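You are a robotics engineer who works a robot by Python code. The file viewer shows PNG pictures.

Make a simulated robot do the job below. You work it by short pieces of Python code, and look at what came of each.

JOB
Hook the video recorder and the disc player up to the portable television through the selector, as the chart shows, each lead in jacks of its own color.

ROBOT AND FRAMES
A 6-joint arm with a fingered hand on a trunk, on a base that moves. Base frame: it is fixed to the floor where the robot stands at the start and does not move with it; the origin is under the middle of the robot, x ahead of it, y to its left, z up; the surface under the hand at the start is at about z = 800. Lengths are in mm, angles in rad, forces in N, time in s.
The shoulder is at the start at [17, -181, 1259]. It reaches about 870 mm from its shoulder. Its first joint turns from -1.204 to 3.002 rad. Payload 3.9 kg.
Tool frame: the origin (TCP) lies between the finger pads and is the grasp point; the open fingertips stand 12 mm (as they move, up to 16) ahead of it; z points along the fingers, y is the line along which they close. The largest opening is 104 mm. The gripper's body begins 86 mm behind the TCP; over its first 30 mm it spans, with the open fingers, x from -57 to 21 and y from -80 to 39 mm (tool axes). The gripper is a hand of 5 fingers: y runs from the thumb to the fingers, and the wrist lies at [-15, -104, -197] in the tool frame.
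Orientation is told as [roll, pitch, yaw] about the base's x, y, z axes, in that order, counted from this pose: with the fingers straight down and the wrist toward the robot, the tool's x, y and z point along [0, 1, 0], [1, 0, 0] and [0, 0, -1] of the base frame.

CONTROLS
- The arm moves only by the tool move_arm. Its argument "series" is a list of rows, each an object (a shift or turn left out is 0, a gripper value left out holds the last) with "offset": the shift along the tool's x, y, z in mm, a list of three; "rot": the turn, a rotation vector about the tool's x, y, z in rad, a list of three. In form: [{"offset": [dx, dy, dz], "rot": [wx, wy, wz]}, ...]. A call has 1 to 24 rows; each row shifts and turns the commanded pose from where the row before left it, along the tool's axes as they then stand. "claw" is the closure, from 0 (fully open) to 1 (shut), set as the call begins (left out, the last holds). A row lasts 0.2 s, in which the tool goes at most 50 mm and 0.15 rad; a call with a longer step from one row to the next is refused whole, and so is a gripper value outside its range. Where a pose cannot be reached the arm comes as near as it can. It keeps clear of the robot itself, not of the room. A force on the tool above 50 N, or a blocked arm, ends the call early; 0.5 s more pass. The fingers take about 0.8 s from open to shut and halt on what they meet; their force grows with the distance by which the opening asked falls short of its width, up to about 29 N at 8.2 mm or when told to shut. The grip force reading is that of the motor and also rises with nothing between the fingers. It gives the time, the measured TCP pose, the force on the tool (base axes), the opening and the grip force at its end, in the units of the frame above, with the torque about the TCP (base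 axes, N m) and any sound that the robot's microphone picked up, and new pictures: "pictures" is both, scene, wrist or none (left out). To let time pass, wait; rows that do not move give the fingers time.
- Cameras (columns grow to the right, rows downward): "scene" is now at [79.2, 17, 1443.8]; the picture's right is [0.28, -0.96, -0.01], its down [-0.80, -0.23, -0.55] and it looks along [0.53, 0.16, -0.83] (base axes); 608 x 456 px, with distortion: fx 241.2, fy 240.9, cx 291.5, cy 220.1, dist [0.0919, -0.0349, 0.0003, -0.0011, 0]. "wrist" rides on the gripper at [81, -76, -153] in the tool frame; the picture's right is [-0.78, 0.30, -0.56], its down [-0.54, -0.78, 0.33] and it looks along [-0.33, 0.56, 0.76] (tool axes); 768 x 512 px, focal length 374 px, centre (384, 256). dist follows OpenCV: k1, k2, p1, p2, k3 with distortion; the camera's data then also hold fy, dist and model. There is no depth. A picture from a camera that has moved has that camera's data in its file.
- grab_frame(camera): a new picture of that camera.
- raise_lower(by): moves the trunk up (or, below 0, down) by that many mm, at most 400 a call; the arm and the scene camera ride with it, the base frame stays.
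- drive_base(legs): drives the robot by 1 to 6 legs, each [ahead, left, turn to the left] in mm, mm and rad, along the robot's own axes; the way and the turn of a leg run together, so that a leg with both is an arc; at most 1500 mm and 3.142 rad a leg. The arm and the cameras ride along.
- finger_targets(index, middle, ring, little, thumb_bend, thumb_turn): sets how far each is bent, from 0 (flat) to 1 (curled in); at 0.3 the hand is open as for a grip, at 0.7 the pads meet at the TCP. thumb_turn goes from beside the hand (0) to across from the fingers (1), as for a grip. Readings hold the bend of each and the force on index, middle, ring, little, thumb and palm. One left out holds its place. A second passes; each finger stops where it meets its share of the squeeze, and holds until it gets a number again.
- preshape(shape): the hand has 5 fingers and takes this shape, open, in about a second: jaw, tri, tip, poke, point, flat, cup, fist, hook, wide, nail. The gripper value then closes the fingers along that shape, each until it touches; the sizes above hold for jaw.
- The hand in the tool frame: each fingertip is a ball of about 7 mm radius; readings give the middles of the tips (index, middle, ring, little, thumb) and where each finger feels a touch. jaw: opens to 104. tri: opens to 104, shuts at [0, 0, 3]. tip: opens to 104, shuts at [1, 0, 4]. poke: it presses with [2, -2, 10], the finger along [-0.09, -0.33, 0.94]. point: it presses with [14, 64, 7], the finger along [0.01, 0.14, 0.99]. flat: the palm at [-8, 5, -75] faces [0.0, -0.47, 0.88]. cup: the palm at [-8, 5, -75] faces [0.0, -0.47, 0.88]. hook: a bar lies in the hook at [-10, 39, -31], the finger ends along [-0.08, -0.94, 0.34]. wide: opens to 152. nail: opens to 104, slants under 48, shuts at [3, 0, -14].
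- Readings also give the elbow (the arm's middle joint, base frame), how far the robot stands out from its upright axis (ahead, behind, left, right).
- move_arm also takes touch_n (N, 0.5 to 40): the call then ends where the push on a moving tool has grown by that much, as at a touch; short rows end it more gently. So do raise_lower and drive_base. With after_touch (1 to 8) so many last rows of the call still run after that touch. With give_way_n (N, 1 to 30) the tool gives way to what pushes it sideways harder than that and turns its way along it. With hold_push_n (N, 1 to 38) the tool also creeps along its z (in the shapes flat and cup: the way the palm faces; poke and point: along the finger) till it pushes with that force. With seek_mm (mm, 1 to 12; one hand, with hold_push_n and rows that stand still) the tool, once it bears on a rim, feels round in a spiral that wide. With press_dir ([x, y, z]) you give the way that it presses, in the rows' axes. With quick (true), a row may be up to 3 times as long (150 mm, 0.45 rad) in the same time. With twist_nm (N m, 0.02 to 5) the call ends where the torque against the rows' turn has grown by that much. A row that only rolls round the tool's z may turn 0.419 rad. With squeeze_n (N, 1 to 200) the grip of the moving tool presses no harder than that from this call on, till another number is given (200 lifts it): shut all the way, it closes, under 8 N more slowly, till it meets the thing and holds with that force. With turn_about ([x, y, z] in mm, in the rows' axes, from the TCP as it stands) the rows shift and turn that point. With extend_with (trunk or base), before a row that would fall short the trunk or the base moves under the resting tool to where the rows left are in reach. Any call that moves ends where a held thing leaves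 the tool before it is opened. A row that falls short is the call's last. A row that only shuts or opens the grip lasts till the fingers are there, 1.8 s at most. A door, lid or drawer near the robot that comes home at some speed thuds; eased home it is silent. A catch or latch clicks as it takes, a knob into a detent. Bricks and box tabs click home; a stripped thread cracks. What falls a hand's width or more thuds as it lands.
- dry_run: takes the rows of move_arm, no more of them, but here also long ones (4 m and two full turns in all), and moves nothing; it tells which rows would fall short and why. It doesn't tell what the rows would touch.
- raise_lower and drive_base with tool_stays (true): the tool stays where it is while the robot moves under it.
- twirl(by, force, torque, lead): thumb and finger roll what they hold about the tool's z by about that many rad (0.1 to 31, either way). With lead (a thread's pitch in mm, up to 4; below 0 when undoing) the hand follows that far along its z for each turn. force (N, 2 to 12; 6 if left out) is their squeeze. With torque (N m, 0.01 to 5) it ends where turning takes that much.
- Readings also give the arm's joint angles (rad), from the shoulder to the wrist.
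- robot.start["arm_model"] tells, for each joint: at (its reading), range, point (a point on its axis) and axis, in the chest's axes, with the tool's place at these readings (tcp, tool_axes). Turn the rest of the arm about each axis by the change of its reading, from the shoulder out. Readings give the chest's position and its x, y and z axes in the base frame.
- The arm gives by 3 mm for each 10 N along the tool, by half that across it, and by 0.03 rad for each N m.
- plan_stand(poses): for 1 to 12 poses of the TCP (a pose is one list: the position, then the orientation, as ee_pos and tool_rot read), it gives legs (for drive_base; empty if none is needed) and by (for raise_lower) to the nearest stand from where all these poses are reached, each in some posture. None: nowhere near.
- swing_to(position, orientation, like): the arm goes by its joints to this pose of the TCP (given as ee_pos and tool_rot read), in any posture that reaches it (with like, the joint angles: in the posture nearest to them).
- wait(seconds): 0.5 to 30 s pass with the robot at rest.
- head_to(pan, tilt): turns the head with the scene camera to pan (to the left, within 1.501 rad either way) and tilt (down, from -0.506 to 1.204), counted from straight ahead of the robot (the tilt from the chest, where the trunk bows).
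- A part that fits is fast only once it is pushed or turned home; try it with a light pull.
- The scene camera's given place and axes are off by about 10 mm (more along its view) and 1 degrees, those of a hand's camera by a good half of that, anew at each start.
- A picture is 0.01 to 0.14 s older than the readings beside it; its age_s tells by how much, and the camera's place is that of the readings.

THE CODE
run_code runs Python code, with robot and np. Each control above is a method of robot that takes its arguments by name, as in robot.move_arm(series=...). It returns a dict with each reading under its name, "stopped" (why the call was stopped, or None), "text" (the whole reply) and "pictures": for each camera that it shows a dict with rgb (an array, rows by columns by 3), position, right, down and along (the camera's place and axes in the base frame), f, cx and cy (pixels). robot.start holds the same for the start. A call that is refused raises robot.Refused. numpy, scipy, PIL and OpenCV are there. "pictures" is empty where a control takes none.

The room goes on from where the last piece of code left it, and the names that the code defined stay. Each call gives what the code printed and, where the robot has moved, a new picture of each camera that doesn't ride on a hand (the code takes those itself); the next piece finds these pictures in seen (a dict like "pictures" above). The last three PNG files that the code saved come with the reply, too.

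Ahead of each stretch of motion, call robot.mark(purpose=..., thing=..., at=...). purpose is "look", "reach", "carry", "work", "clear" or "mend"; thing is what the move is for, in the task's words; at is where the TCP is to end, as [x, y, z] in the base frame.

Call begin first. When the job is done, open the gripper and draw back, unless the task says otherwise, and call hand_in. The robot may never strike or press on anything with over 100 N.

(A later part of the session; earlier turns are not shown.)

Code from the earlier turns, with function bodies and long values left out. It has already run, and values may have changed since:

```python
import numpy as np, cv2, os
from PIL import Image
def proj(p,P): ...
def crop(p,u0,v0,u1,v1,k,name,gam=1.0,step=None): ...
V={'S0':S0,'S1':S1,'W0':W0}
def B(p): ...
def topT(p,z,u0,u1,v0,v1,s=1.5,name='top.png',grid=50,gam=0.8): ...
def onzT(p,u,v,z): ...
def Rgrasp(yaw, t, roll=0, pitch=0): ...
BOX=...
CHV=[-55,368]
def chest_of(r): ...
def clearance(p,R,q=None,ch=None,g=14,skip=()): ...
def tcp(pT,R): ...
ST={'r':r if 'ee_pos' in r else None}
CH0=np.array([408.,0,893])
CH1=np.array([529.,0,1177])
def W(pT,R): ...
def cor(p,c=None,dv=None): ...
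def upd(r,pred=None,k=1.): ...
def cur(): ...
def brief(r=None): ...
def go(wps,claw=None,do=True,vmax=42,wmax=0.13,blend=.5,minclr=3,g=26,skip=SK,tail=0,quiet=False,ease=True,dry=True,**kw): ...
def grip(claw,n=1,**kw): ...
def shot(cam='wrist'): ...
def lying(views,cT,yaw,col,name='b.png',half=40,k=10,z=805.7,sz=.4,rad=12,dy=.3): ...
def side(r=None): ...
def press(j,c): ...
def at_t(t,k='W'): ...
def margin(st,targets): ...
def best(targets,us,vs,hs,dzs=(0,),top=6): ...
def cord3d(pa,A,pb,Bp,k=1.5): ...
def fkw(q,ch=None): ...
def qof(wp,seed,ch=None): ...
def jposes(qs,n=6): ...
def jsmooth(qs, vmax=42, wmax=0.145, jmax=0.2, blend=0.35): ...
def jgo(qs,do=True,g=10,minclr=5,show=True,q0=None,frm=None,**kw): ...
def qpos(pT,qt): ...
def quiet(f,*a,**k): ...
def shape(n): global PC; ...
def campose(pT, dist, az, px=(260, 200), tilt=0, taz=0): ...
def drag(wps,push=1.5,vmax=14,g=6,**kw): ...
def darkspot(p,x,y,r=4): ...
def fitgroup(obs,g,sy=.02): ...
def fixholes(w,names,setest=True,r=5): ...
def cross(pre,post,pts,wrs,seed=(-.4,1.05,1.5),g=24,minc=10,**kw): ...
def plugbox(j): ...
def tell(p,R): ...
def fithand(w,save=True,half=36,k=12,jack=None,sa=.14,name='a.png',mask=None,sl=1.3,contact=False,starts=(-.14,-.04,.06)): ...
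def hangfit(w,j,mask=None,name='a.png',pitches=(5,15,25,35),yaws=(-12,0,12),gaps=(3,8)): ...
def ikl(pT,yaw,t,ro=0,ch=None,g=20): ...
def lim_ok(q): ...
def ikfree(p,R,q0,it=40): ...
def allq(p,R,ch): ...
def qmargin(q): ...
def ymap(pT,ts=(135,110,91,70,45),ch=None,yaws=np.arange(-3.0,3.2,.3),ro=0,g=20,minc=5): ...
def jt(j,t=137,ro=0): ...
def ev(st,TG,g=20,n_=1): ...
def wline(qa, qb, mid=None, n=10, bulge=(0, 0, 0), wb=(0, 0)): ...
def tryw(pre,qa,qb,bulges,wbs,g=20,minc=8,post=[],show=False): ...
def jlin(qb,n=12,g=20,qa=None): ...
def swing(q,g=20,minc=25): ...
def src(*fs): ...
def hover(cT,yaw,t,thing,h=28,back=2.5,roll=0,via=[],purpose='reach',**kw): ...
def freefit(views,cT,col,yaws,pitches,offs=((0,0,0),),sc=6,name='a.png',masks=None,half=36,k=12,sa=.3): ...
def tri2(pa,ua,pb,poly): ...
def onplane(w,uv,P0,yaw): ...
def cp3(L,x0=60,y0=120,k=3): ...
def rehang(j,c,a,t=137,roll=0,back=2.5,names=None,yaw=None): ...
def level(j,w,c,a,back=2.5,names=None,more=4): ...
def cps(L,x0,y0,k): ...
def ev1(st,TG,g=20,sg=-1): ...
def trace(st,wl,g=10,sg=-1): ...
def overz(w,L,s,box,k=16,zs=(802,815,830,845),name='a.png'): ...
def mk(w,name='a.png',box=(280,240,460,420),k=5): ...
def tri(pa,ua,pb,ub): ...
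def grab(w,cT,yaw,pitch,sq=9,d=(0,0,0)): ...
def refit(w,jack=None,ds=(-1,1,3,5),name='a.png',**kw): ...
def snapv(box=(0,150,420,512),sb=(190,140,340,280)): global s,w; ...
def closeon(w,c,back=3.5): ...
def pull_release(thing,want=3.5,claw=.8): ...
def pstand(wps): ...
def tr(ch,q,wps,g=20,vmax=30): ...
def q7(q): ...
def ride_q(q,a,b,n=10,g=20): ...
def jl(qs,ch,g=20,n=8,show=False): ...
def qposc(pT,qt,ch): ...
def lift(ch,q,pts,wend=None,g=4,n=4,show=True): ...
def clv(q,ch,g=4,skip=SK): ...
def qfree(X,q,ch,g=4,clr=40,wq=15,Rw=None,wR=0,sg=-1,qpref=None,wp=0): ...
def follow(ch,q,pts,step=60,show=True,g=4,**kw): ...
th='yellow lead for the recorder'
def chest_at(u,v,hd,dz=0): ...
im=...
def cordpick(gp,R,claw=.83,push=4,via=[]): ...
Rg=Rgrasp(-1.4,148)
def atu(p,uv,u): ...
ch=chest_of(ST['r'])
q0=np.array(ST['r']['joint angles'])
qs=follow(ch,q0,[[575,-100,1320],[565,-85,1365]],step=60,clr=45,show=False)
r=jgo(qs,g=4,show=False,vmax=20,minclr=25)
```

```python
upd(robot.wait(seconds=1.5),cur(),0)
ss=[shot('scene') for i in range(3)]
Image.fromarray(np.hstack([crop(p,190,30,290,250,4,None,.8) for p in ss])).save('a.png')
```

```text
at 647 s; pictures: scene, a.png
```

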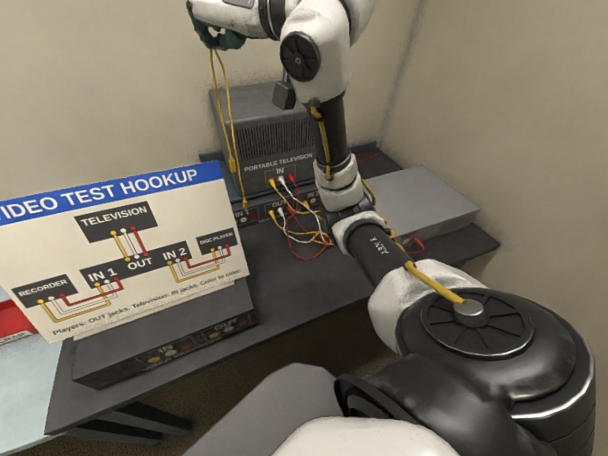

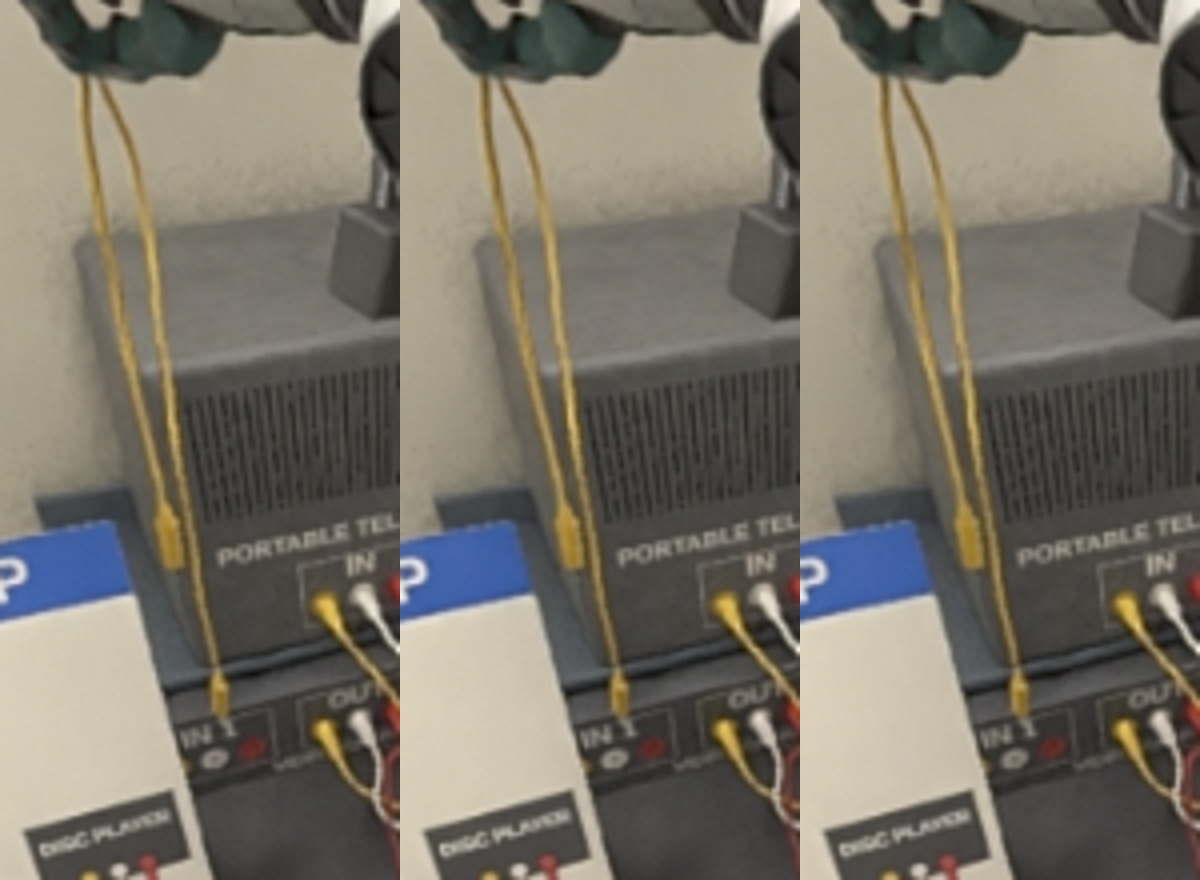

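```python
s=ss[-1];w=shot()
for nm,xy,zs in (('S',(973-800,575),(1100,1115,1130)),('L',(1022-800,725),(960,975,990))):
    uv=cps([xy],190,30,4)[0];print(nm,[onzT(s,*uv,z).round(0).tolist() for z in zs])
crop(w,0,250,420,512,2.7,'a.png',.8)
```

```text
S [[582.0, -83.0, 1100.0], [561.0, -81.0, 1115.0], [539.0, -79.0, 1130.0]]
L [[589.0, -95.0, 960.0], [573.0, -93.0, 975.0], [557.0, -91.0, 990.0]]
at 647 s; pictures: a.png
```

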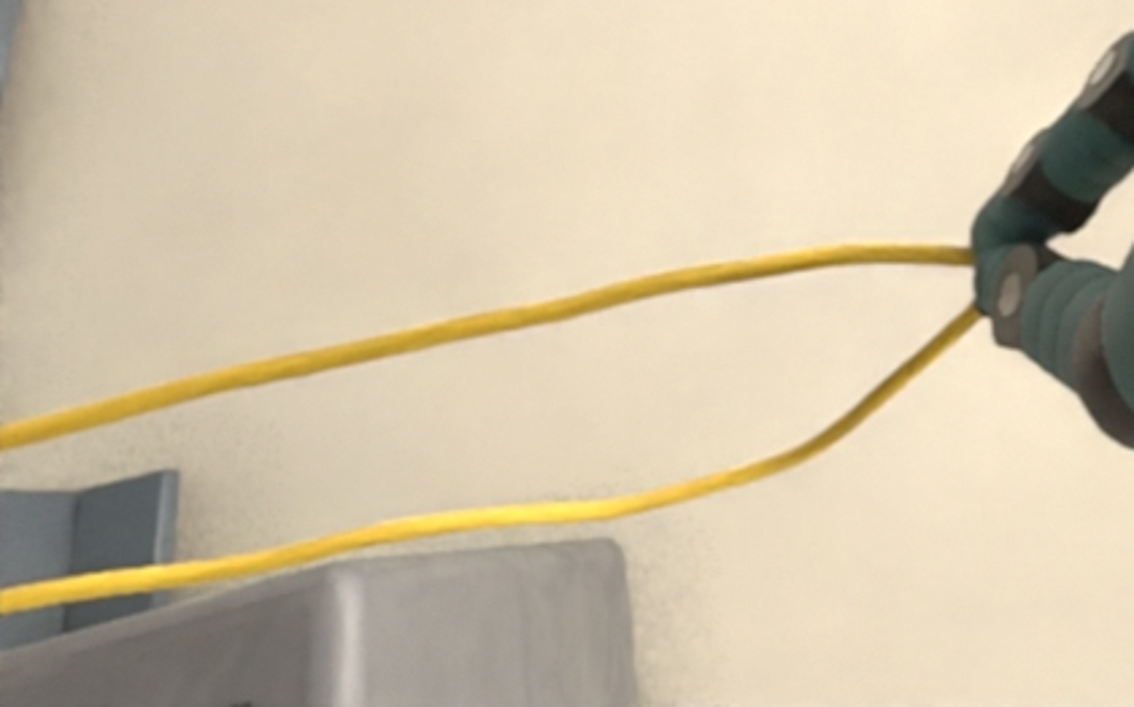

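```python
q0=np.array(ST['r']['joint angles'])
LAY=[[612,-125,1260],[605,-125,1195],[525,-135,1125],[445,-165,1050],[350,-178,945],[312,-225,868],[322,-275,832]]
qs=follow(ch,q0,LAY,step=50,clr=38,qpref=[-.2,.5,2.1,.8,-1.2,-1.2],wp=5)
ps=jgo(qs,g=4,do=False,show=False,vmax=22)
```

```text
[ 582.  -99. 1326.] [ 0.87  0.57  2.23  0.79 -1.46 -0.55] e0 z [ 0.8  0.1 -0.5] (157.0, 'thb', 'chart')
    [ 600. -115. 1285.] [ 0.79  0.59  2.2   0.76 -1.43 -0.62] e0 z [ 0.8  0.  -0.6] (135.0, 'idx', 'chart')
    [ 610. -125. 1242.] [ 0.7   0.61  2.18  0.75 -1.41 -0.68] e0 z [ 0.8 -0.  -0.6] (104.0, 'idx', 'chart')
    [ 605. -125. 1195.] [ 0.6   0.61  2.19  0.76 -1.4  -0.73] e0 z [ 0.8 -0.  -0.6] (64.0, 'idx', 'chart')
    [ 569. -129. 1164.] [ 0.51  0.68  2.29  0.8  -1.46 -0.7 ] e0 z [ 0.7 -0.1 -0.7] (36.0, 'idx', 'chart')
    [ 534. -134. 1133.] [ 0.45  0.75  2.35  0.9  -1.56 -0.63] e1 z [ 0.6 -0.1 -0.8] (35.0, 'curl', 'chart')
    [ 500. -144. 1101.] [ 0.45  0.81  2.36  1.09 -1.69 -0.62] e1 z [ 0.5 -0.2 -0.9] (42.0, 'curl', 'chart')
    [ 466. -157. 1070.] [ 0.41  0.86  2.35  1.23 -1.79 -0.62] e0 z [ 0.4 -0.2 -0.9] (53.0, 'palm', 'chart')
    [ 433. -167. 1037.] [ 0.35  0.88  2.35  1.34 -1.85 -0.63] e0 z [ 0.2 -0.2 -0.9] (60.0, 'palm', 'chart')
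    [ 402. -171. 1002.] [ 0.25  0.9   2.35  1.4  -1.85 -0.65] e0 z [ 0.1 -0.3 -1. ] (65.0, 'palm', 'chart')
    [ 370. -175.  967.] [ 0.14  0.9   2.35  1.43 -1.85 -0.68] e0 z [ 0.  -0.3 -1. ] (72.0, 'palm', 'chart')
    [ 343. -187.  931.] [ 0.03  0.89  2.34  1.4  -1.85 -0.72] e0 z [-0.  -0.3 -1. ] (82.0, 'palm', 'chart')
    [ 325. -209.  894.] [-0.08  0.88  2.29  1.35 -1.83 -0.76] e0 z [-0.1 -0.3 -0.9] (96.0, 'palm', 'chart')
    [ 314. -237.  859.] [-0.16  0.88  2.22  1.28 -1.81 -0.81] e0 z [-0.2 -0.4 -0.9] (98.0, 'palm', 'table')
    [ 322. -275.  832.] [-0.2   0.89  2.13  1.18 -1.76 -0.85] e0 z [-0.2 -0.4 -0.9] (66.0, 'palm', 'table')
rows 34 [(34.0, 'idx', 'chart', 11), (66.0, 'palm', 'table', 33), (105.0, 'curl', 'rec', 26), (108.0, 'idx', 'tv', 8)]
every row is in reach
at 647 s; pictures: scene
```

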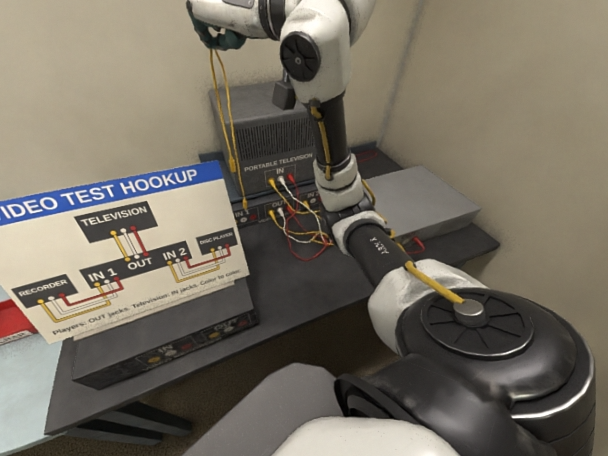

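```python
wc=[V[n] for n in V if n[0]=='W' and abs(V[n]['r']['t']-638.5)<.3][0]
print(tri(wc,cps([(259,331)],0,0,1150/768)[0],s,cps([(111,520)],190,30,4)[0]),CH0,CH1,CHV)
im=np.ascontiguousarray(crop(s,180,140,280,310,6,None,.8))
for k in np.linspace(0,1,8):
    X=CH0+(CH1-CH0)*k;X[1]=CHV[0];x,y=proj(cor(s),B(X))[0];cv2.circle(im,(int((x-180+.5)*6),int((y-140+.5)*6)),3,(255,0,255),-1)
Image.fromarray(im).save('a.png')
```

```text
Traceback (most recent call last):
  File "code376", line 2, in <module>
    wc=[V[n] for n in V if n[0]=='W' and abs(V[n]['r']['t']-638.5)<.3][0]
                                             ~~~~^^^^^
KeyError: 'r'
at 647 s; pictures: none, as the robot has not moved
```

```python
wc=[V[n] for n in V if n[0]=='W' and 'r' in V[n] and abs(V[n]['r']['t']-638.5)<.3][0]
print(tri(wc,cps([(259,331)],0,0,1150/768)[0],s,cps([(111,520)],190,30,4)[0]),CH0,CH1,CHV)
im=np.ascontiguousarray(crop(s,180,140,280,310,6,None,.8))
for k in np.linspace(0,1,8):
    X=CH0+(CH1-CH0)*k;X[1]=CHV[0];x,y=proj(cor(s),B(X))[0];cv2.circle(im,(int((x-180+.5)*6),int((y-140+.5)*6)),3,(255,0,255),-1)
Image.fromarray(im).save('a.png')
```

```text
tri gap 0.1
[ 528.89   -53.828 1177.532] [408.   0. 893.] [ 529.    0. 1177.] [-55, 368]
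at 647 s; pictures: a.png
```

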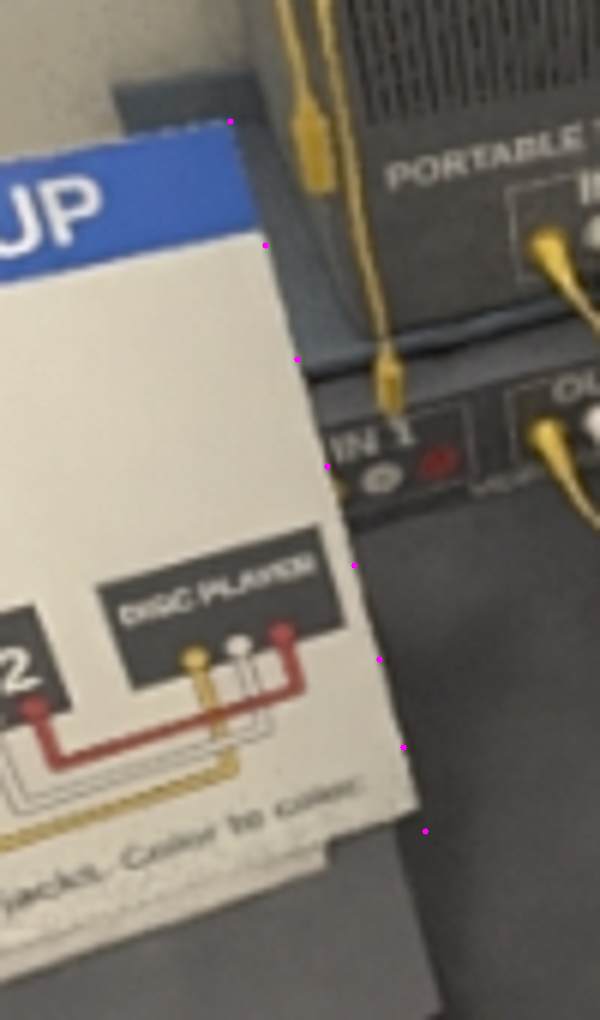

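```python
robot.mark(purpose='carry',thing=th+', lay it on the open bench',at=fkw(qs[-1])[0].tolist())
r=jgo(qs[:7],g=4,show=False,vmax=22,minclr=25)
snapv((0,100,560,512),(200,180,340,320))
```

```text
rows 17 [(35.0, 'idx', 'chart', 11), (108.0, 'idx', 'tv', 8), (176.0, 'elbow', 'table', 10), (184.0, 'elbow', 'disc', 13)]
t 651.6 | pinch [ 502.3 -143.9 1102.6] F [-0.9  0.5 -0.8] gap 0.2 grip 12.1 ff [0.0, 0.0, 0.0, 0.0, 0.0, 0.0] q [ 0.48  0.76  2.36  1.05 -1.75 -0.62]
   >> stops so far: 1
at 652 s; pictures: scene, a.png, b.png
```

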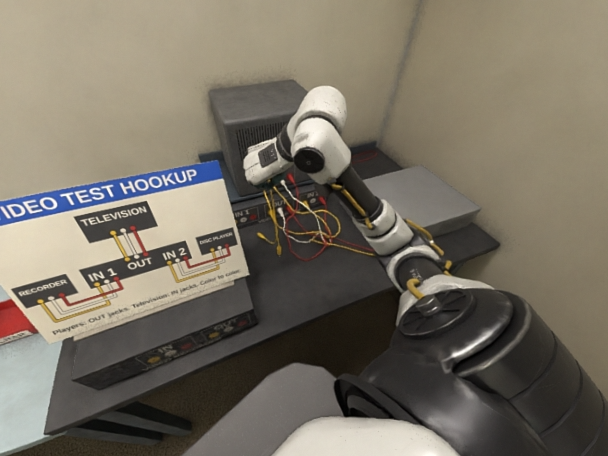

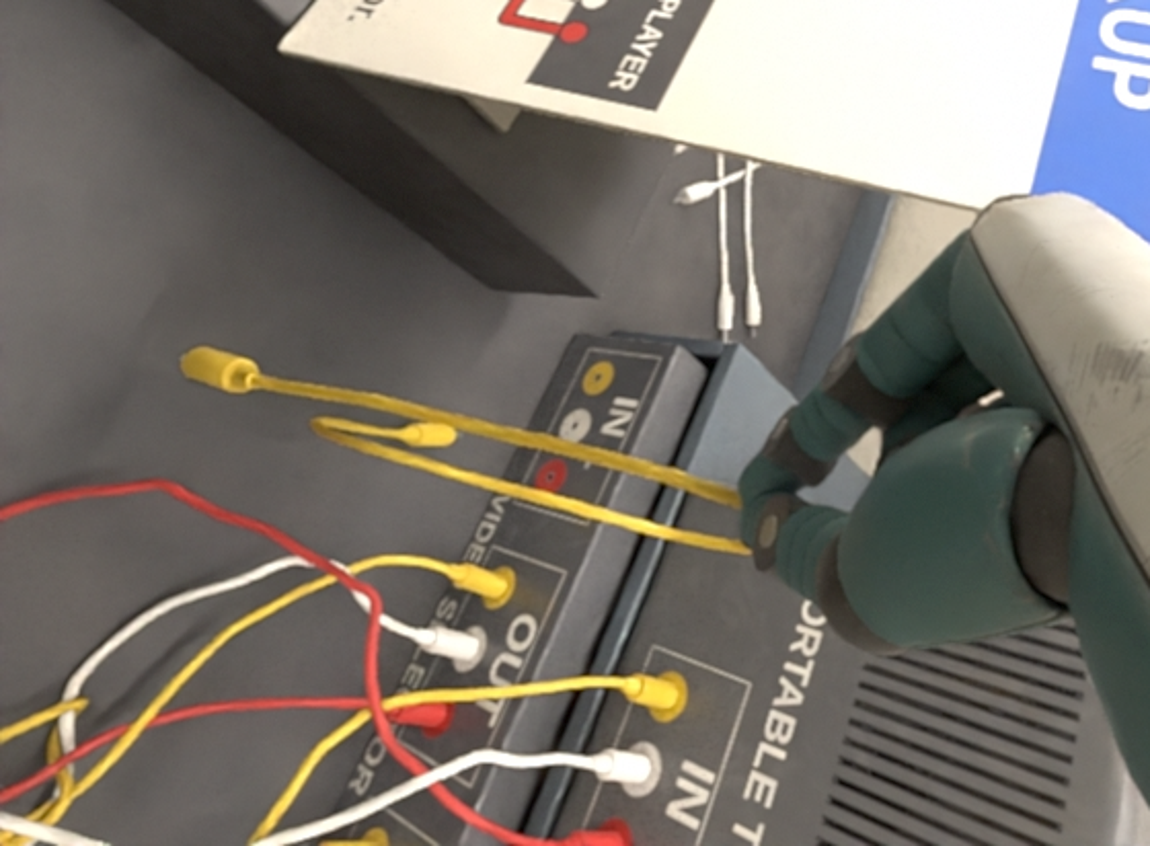

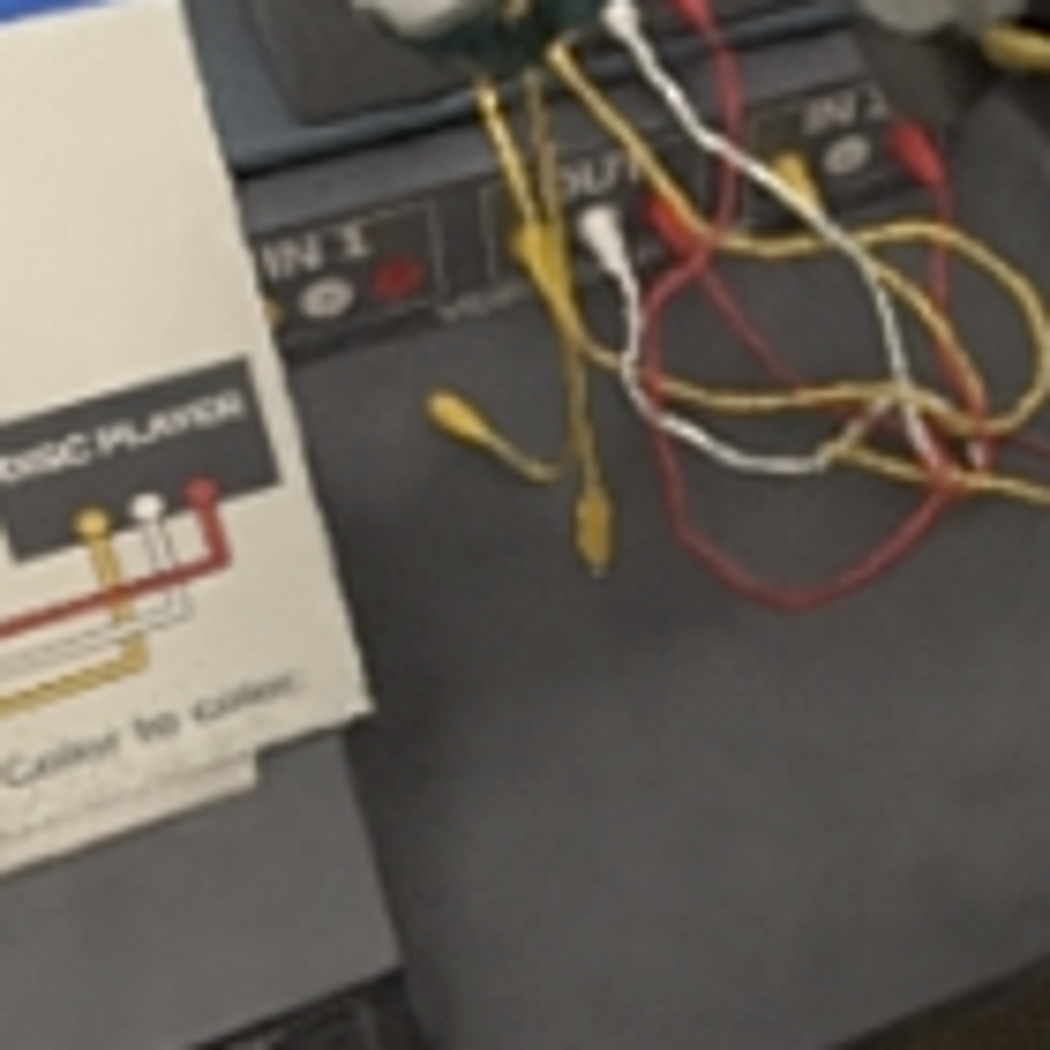

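```python
import time
robot.mark(purpose='carry',thing=th,at=B([322,-275,832]).tolist())
r=jgo(qs[7:],g=4,show=False,vmax=22,minclr=25)
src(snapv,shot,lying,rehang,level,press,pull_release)
```

```text
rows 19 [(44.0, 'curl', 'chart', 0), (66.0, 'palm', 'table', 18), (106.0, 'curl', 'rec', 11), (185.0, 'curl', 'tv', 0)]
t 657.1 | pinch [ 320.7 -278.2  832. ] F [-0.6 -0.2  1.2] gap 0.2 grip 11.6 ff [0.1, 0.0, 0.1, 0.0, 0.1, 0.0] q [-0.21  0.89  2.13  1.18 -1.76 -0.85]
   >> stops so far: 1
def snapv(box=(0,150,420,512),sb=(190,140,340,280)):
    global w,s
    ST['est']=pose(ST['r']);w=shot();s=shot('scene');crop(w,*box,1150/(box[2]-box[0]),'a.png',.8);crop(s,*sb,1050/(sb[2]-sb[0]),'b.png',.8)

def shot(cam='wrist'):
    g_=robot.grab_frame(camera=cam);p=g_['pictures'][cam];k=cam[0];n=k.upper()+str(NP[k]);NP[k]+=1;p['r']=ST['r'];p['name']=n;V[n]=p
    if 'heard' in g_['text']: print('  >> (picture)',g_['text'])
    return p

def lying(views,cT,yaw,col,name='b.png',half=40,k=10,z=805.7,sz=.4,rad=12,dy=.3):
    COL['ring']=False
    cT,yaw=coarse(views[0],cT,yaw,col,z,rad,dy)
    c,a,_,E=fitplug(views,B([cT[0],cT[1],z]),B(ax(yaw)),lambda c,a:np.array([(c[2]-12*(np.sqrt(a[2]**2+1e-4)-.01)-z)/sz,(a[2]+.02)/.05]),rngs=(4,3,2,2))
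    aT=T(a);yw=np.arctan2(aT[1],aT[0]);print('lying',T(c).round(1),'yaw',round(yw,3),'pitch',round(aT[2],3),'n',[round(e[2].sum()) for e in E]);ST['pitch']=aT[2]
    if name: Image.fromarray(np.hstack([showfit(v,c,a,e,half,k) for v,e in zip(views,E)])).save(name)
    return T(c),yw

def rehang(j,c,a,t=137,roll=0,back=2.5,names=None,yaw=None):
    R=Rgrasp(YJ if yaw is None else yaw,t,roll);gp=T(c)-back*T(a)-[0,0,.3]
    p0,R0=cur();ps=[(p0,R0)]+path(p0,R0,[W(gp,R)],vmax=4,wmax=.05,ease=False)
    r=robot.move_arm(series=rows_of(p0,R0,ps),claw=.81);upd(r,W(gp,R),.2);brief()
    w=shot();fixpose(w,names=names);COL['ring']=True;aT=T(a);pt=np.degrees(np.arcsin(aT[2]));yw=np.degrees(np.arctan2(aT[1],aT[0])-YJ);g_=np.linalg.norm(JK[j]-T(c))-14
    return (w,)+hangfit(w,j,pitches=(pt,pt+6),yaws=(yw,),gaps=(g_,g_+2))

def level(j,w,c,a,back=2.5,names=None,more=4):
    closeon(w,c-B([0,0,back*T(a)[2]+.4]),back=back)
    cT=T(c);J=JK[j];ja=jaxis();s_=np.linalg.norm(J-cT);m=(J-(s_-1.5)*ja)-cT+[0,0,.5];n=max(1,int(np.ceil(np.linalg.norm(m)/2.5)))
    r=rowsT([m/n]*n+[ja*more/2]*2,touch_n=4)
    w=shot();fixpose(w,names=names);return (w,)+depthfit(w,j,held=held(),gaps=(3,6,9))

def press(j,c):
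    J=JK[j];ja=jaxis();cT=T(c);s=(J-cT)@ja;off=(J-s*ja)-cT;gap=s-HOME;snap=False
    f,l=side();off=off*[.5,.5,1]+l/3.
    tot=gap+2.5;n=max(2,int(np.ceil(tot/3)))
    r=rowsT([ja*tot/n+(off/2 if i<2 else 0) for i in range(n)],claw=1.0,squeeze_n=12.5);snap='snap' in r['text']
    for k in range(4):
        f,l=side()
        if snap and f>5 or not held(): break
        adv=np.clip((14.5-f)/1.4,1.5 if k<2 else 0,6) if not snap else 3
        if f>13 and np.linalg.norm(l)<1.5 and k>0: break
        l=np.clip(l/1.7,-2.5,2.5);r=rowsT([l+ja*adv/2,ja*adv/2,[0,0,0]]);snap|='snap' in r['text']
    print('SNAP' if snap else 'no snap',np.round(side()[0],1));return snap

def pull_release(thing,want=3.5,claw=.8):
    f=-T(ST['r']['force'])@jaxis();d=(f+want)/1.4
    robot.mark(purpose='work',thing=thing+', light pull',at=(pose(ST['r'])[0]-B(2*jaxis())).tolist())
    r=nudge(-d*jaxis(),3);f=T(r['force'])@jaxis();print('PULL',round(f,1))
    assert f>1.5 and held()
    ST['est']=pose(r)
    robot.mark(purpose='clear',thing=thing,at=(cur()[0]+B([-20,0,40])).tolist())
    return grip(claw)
at 657 s; pictures: scene
```

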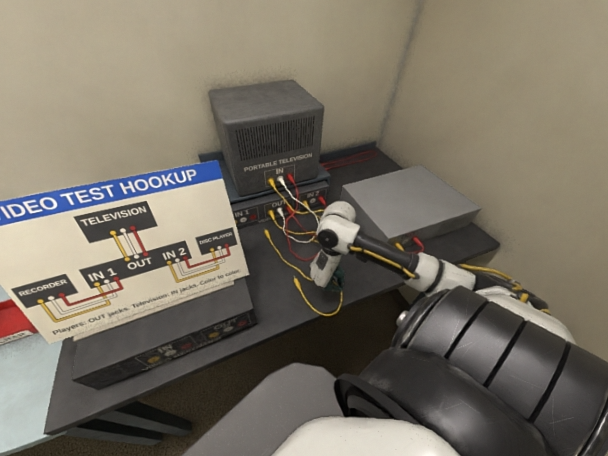

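```python
snapv((0,0,768,512),(230,180,390,330))
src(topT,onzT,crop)
```

```text
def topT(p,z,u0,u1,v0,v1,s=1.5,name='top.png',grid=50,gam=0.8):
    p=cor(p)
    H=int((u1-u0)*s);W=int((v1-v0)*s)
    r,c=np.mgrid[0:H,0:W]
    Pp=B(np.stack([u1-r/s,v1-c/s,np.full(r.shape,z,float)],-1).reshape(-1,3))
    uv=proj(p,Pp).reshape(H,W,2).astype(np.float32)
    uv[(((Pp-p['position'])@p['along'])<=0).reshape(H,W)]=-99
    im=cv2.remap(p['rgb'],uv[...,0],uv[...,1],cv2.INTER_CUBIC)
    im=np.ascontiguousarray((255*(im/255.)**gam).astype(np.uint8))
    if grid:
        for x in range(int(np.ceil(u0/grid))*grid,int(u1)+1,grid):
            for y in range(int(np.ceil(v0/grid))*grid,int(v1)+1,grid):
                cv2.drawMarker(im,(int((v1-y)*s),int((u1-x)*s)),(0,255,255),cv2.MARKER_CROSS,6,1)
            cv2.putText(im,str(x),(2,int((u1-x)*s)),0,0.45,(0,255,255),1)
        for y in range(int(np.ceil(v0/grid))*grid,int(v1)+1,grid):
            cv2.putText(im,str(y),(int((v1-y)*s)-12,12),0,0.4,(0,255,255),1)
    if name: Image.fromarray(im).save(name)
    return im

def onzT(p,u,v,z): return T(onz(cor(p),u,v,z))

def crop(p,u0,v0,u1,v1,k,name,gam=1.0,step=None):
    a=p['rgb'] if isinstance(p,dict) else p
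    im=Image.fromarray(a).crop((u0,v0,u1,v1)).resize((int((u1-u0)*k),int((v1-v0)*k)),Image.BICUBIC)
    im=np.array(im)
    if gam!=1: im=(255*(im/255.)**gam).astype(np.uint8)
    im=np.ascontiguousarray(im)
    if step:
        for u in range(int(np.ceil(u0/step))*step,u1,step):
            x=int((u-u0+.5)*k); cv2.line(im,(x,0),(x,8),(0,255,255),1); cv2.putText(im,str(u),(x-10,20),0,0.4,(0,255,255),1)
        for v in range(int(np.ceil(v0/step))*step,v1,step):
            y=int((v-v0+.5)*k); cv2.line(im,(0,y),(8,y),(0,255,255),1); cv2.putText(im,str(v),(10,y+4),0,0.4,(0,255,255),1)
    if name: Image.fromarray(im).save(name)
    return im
at 657 s; pictures: a.png, b.png
```

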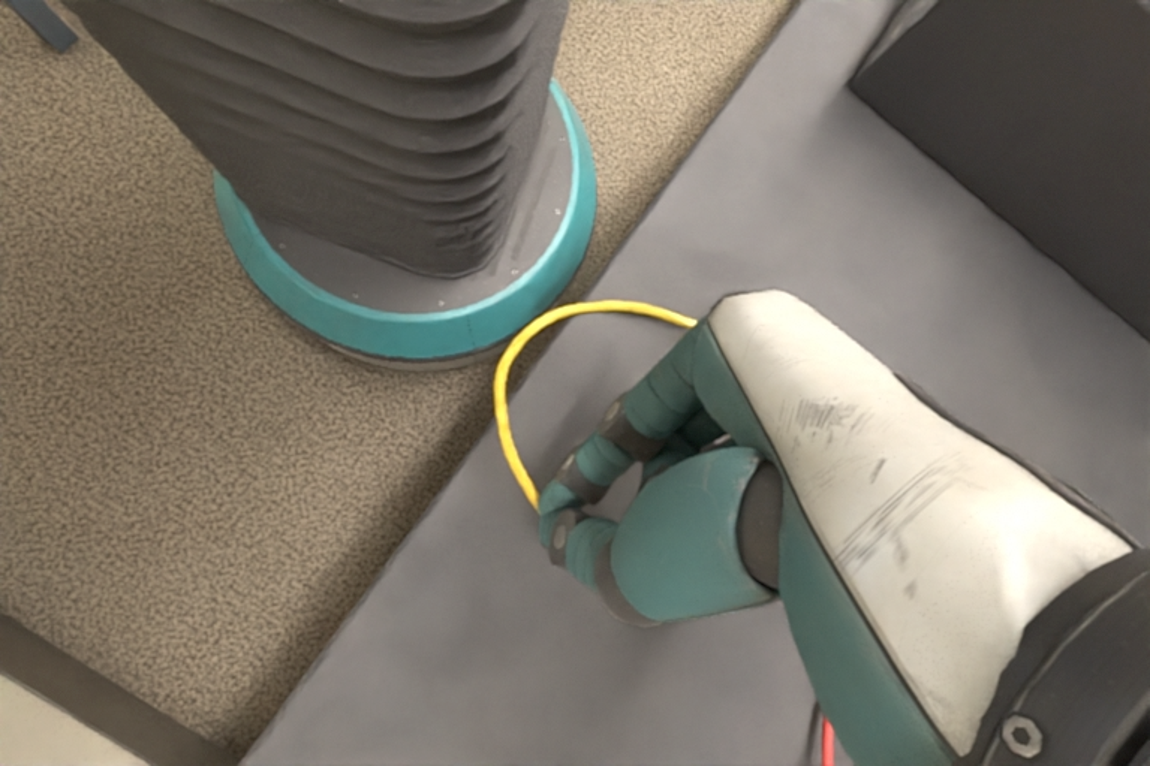

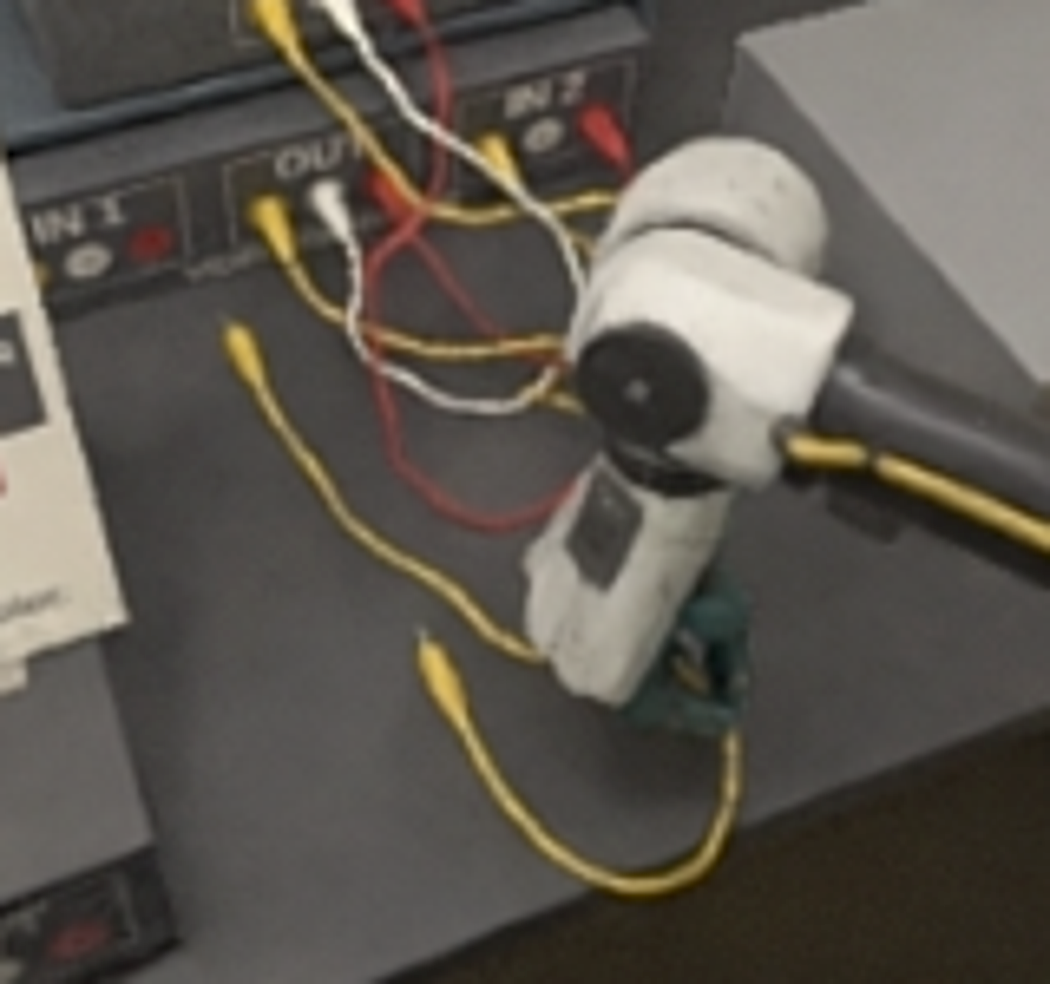

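```python
_=topT(s,806,240,720,-420,100,2,'a.png')
for px in [(230+240/6.5625,180+345/6.5625),(230+440/6.5625,180+678/6.5625)]: print(onzT(s,*px,806))
print(tell(*cur()))
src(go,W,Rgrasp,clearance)
```

```text
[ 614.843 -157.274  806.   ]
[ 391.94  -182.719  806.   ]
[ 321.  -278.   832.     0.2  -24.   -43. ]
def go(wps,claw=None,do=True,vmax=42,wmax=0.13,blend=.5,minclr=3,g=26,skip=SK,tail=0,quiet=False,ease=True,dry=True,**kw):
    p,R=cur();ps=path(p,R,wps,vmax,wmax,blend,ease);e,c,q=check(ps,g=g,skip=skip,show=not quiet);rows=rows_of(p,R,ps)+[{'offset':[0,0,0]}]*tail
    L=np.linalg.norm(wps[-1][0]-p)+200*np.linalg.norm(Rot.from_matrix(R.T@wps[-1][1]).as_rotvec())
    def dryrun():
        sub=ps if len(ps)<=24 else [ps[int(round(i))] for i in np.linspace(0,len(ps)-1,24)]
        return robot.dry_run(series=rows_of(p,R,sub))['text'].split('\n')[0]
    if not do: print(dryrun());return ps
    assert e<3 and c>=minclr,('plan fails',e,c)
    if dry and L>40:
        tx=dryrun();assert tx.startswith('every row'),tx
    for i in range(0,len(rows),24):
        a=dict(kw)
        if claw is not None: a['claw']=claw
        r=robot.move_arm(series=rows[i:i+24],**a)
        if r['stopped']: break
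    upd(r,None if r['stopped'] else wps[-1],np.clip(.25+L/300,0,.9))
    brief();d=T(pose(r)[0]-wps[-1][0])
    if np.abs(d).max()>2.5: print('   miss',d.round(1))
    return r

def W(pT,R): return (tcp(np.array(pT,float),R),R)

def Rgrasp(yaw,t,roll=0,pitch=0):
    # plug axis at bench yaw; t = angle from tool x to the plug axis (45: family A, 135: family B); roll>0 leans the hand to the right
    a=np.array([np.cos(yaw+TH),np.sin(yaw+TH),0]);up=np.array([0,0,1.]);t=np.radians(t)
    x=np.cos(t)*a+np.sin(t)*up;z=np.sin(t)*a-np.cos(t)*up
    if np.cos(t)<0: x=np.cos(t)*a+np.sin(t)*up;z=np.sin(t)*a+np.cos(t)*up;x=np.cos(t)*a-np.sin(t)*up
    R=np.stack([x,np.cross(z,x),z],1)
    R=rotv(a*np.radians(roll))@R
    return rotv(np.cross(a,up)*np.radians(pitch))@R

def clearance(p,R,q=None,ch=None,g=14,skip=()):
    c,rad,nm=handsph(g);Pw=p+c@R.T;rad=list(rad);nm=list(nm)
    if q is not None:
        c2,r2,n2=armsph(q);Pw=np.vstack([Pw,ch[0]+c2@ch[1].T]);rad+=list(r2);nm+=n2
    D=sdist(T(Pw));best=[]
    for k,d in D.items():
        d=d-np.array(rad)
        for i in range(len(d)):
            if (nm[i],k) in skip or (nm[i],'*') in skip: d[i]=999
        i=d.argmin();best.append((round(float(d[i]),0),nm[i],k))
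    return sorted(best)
at 657 s; pictures: a.png
```

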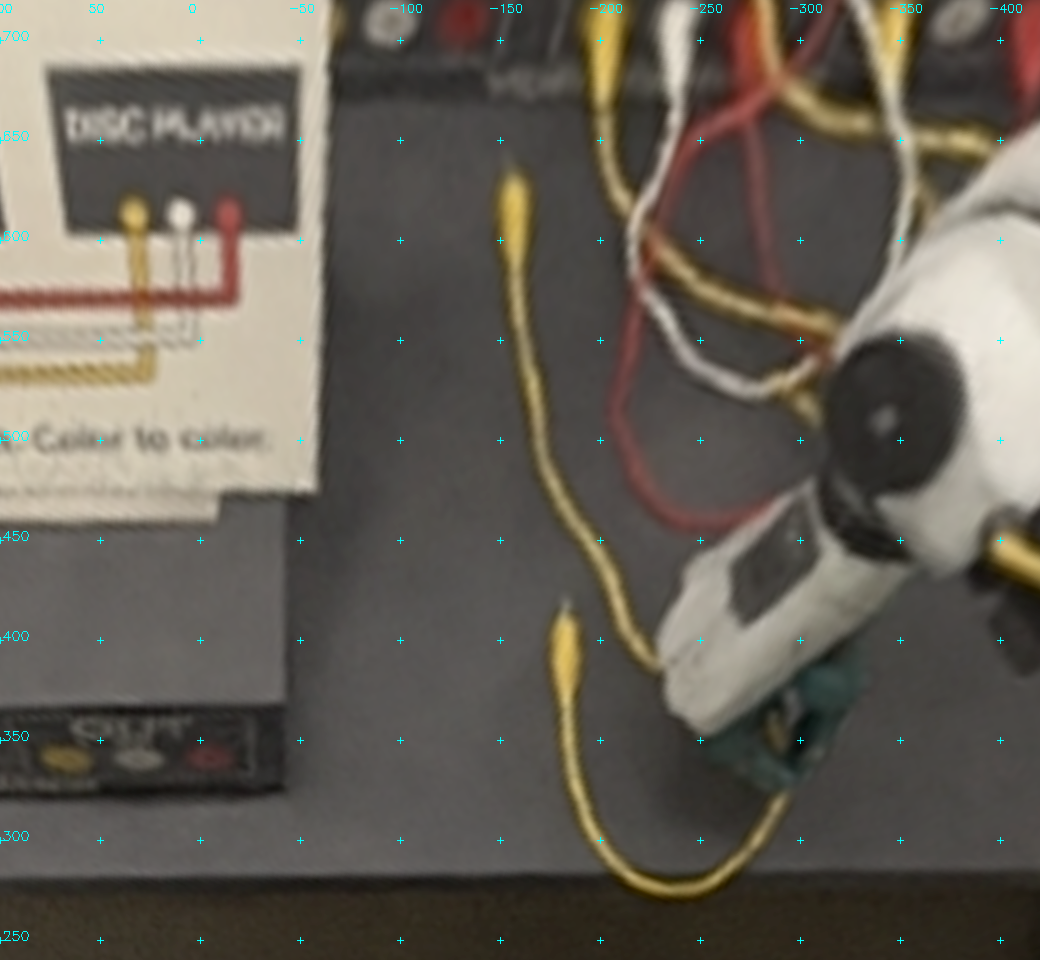

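```python
cY=np.array([613.,-156,806]);Rg=Rgrasp(0.02,138,0)
p,R=cur()
ps=go([W([335,-268,885],R),W([520,-170,880],Rgrasp(.02,138,5)),W(cY+[-2.5,0,29],Rg)],do=False,g=30)
print(BOX.keys())
```

```text
rows 13 ik err 0.0 jump 0.18 q end [ 0.21  0.5   0.    1.63  1.02 -1.   -1.61] [(27.0, 'thb', 'p_oY', 12), (44.0, 'thb', 'p_oW', 12), (55.0, 'curl', 'sel', 12), (75.0, 'curl', 'rec', 10)]
every row is in reach
dict_keys(['table', 'sel', 'shelf', 'tv', 'disc', 'rec', 'wallR', 'wallB', 'lip', 'table2', 'p_dR', 'p_dY', 'p_oW', 'p_oY', 'p_oR', 'p_i2Y', 'p_i2R', 'p_tvY', 'p_tvR', 'p_tvW'])
at 657 s; pictures: scene
```

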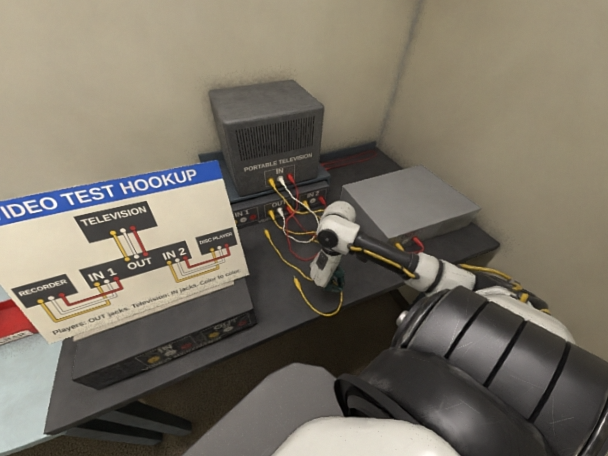

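```python
p,R=cur()
robot.mark(purpose='clear',thing=th,at=tcp(np.array([340.,-262,880]),R).tolist())
r=grip(.55,n=2)
snapv((0,0,768,512),(230,180,390,330))
```

```text
t 658.6 | pinch [ 321.  -278.4  830.4] F [-0.8  0.7 -0.5] gap 47.3 grip 0.0 ff [0.0, 0.1, 0.1, 0.1, 0.0, 0.0] q [-0.21  0.89  2.13  1.18 -1.76 -0.85]
   >> stops so far: 1
at 659 s; pictures: scene, a.png, b.png
```

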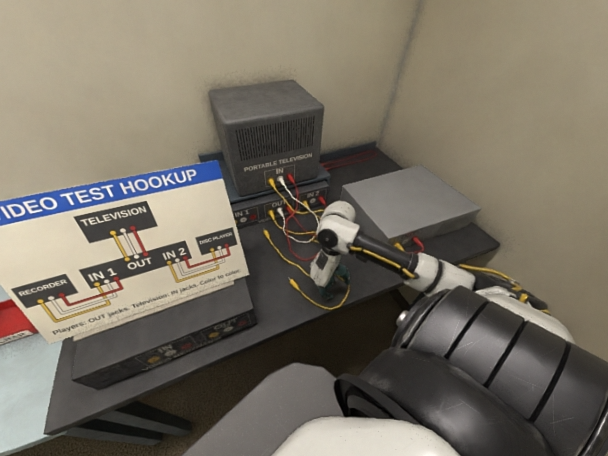

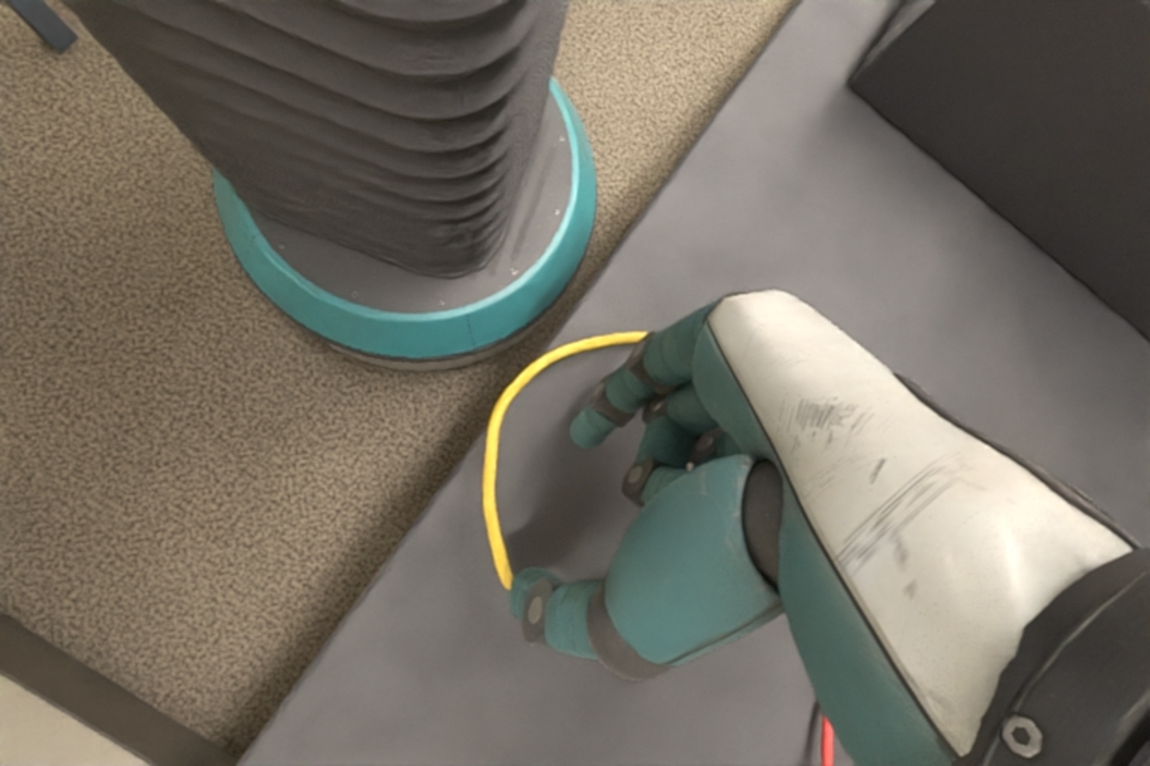

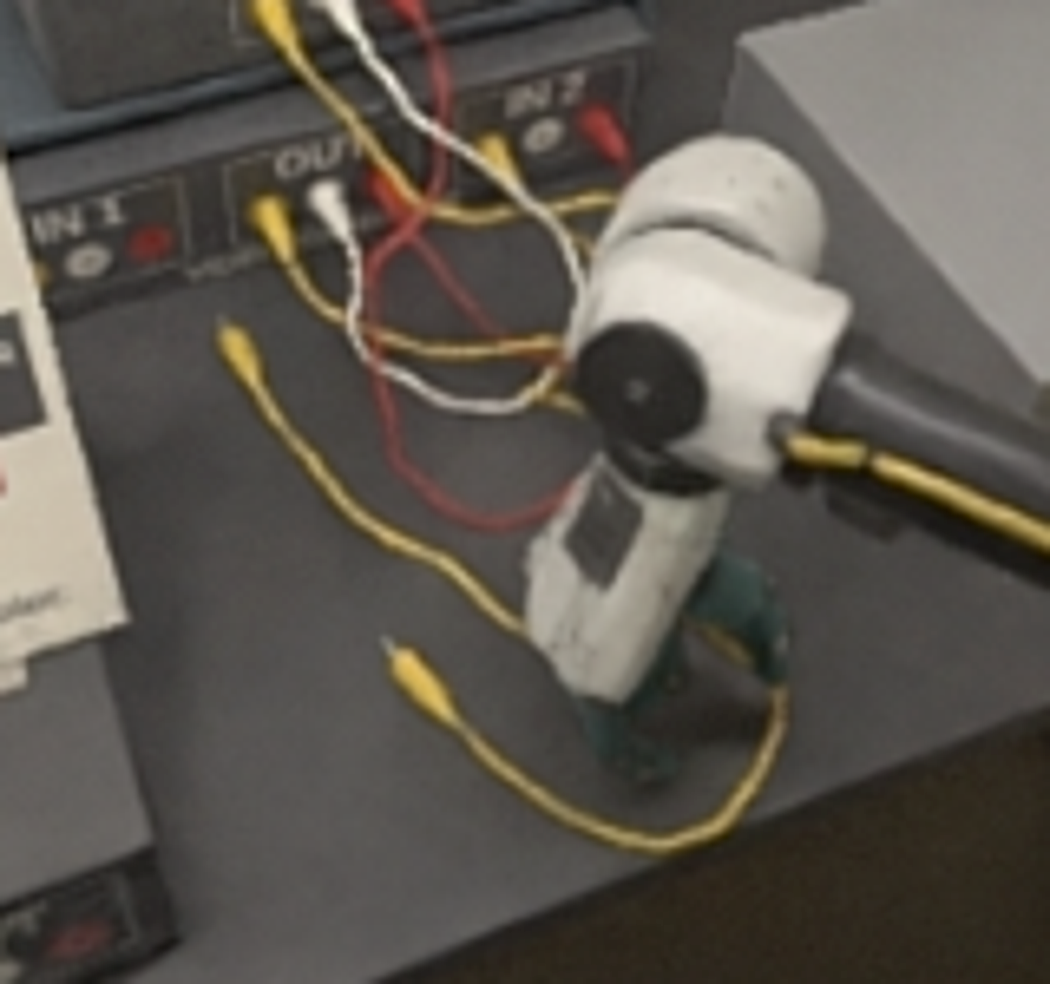

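```python
p,R=cur()
r=go([W([340,-262,880],R)],g=48,quiet=True)
s=shot('scene');crop(s,230,180,390,330,6,'b.png',.8)
```

```text
t 659.4 | pinch [ 340.4 -261.3  879.9] F [ 0.1 -0.4 -0.4] gap 47.3 grip 0.1 ff [0.0, 0.0, 0.0, 0.0, 0.1, 0.0] q [-0.08  0.91  2.18  1.28 -1.87 -0.75]
   >> stops so far: 1
at 659 s; pictures: scene, b.png
```

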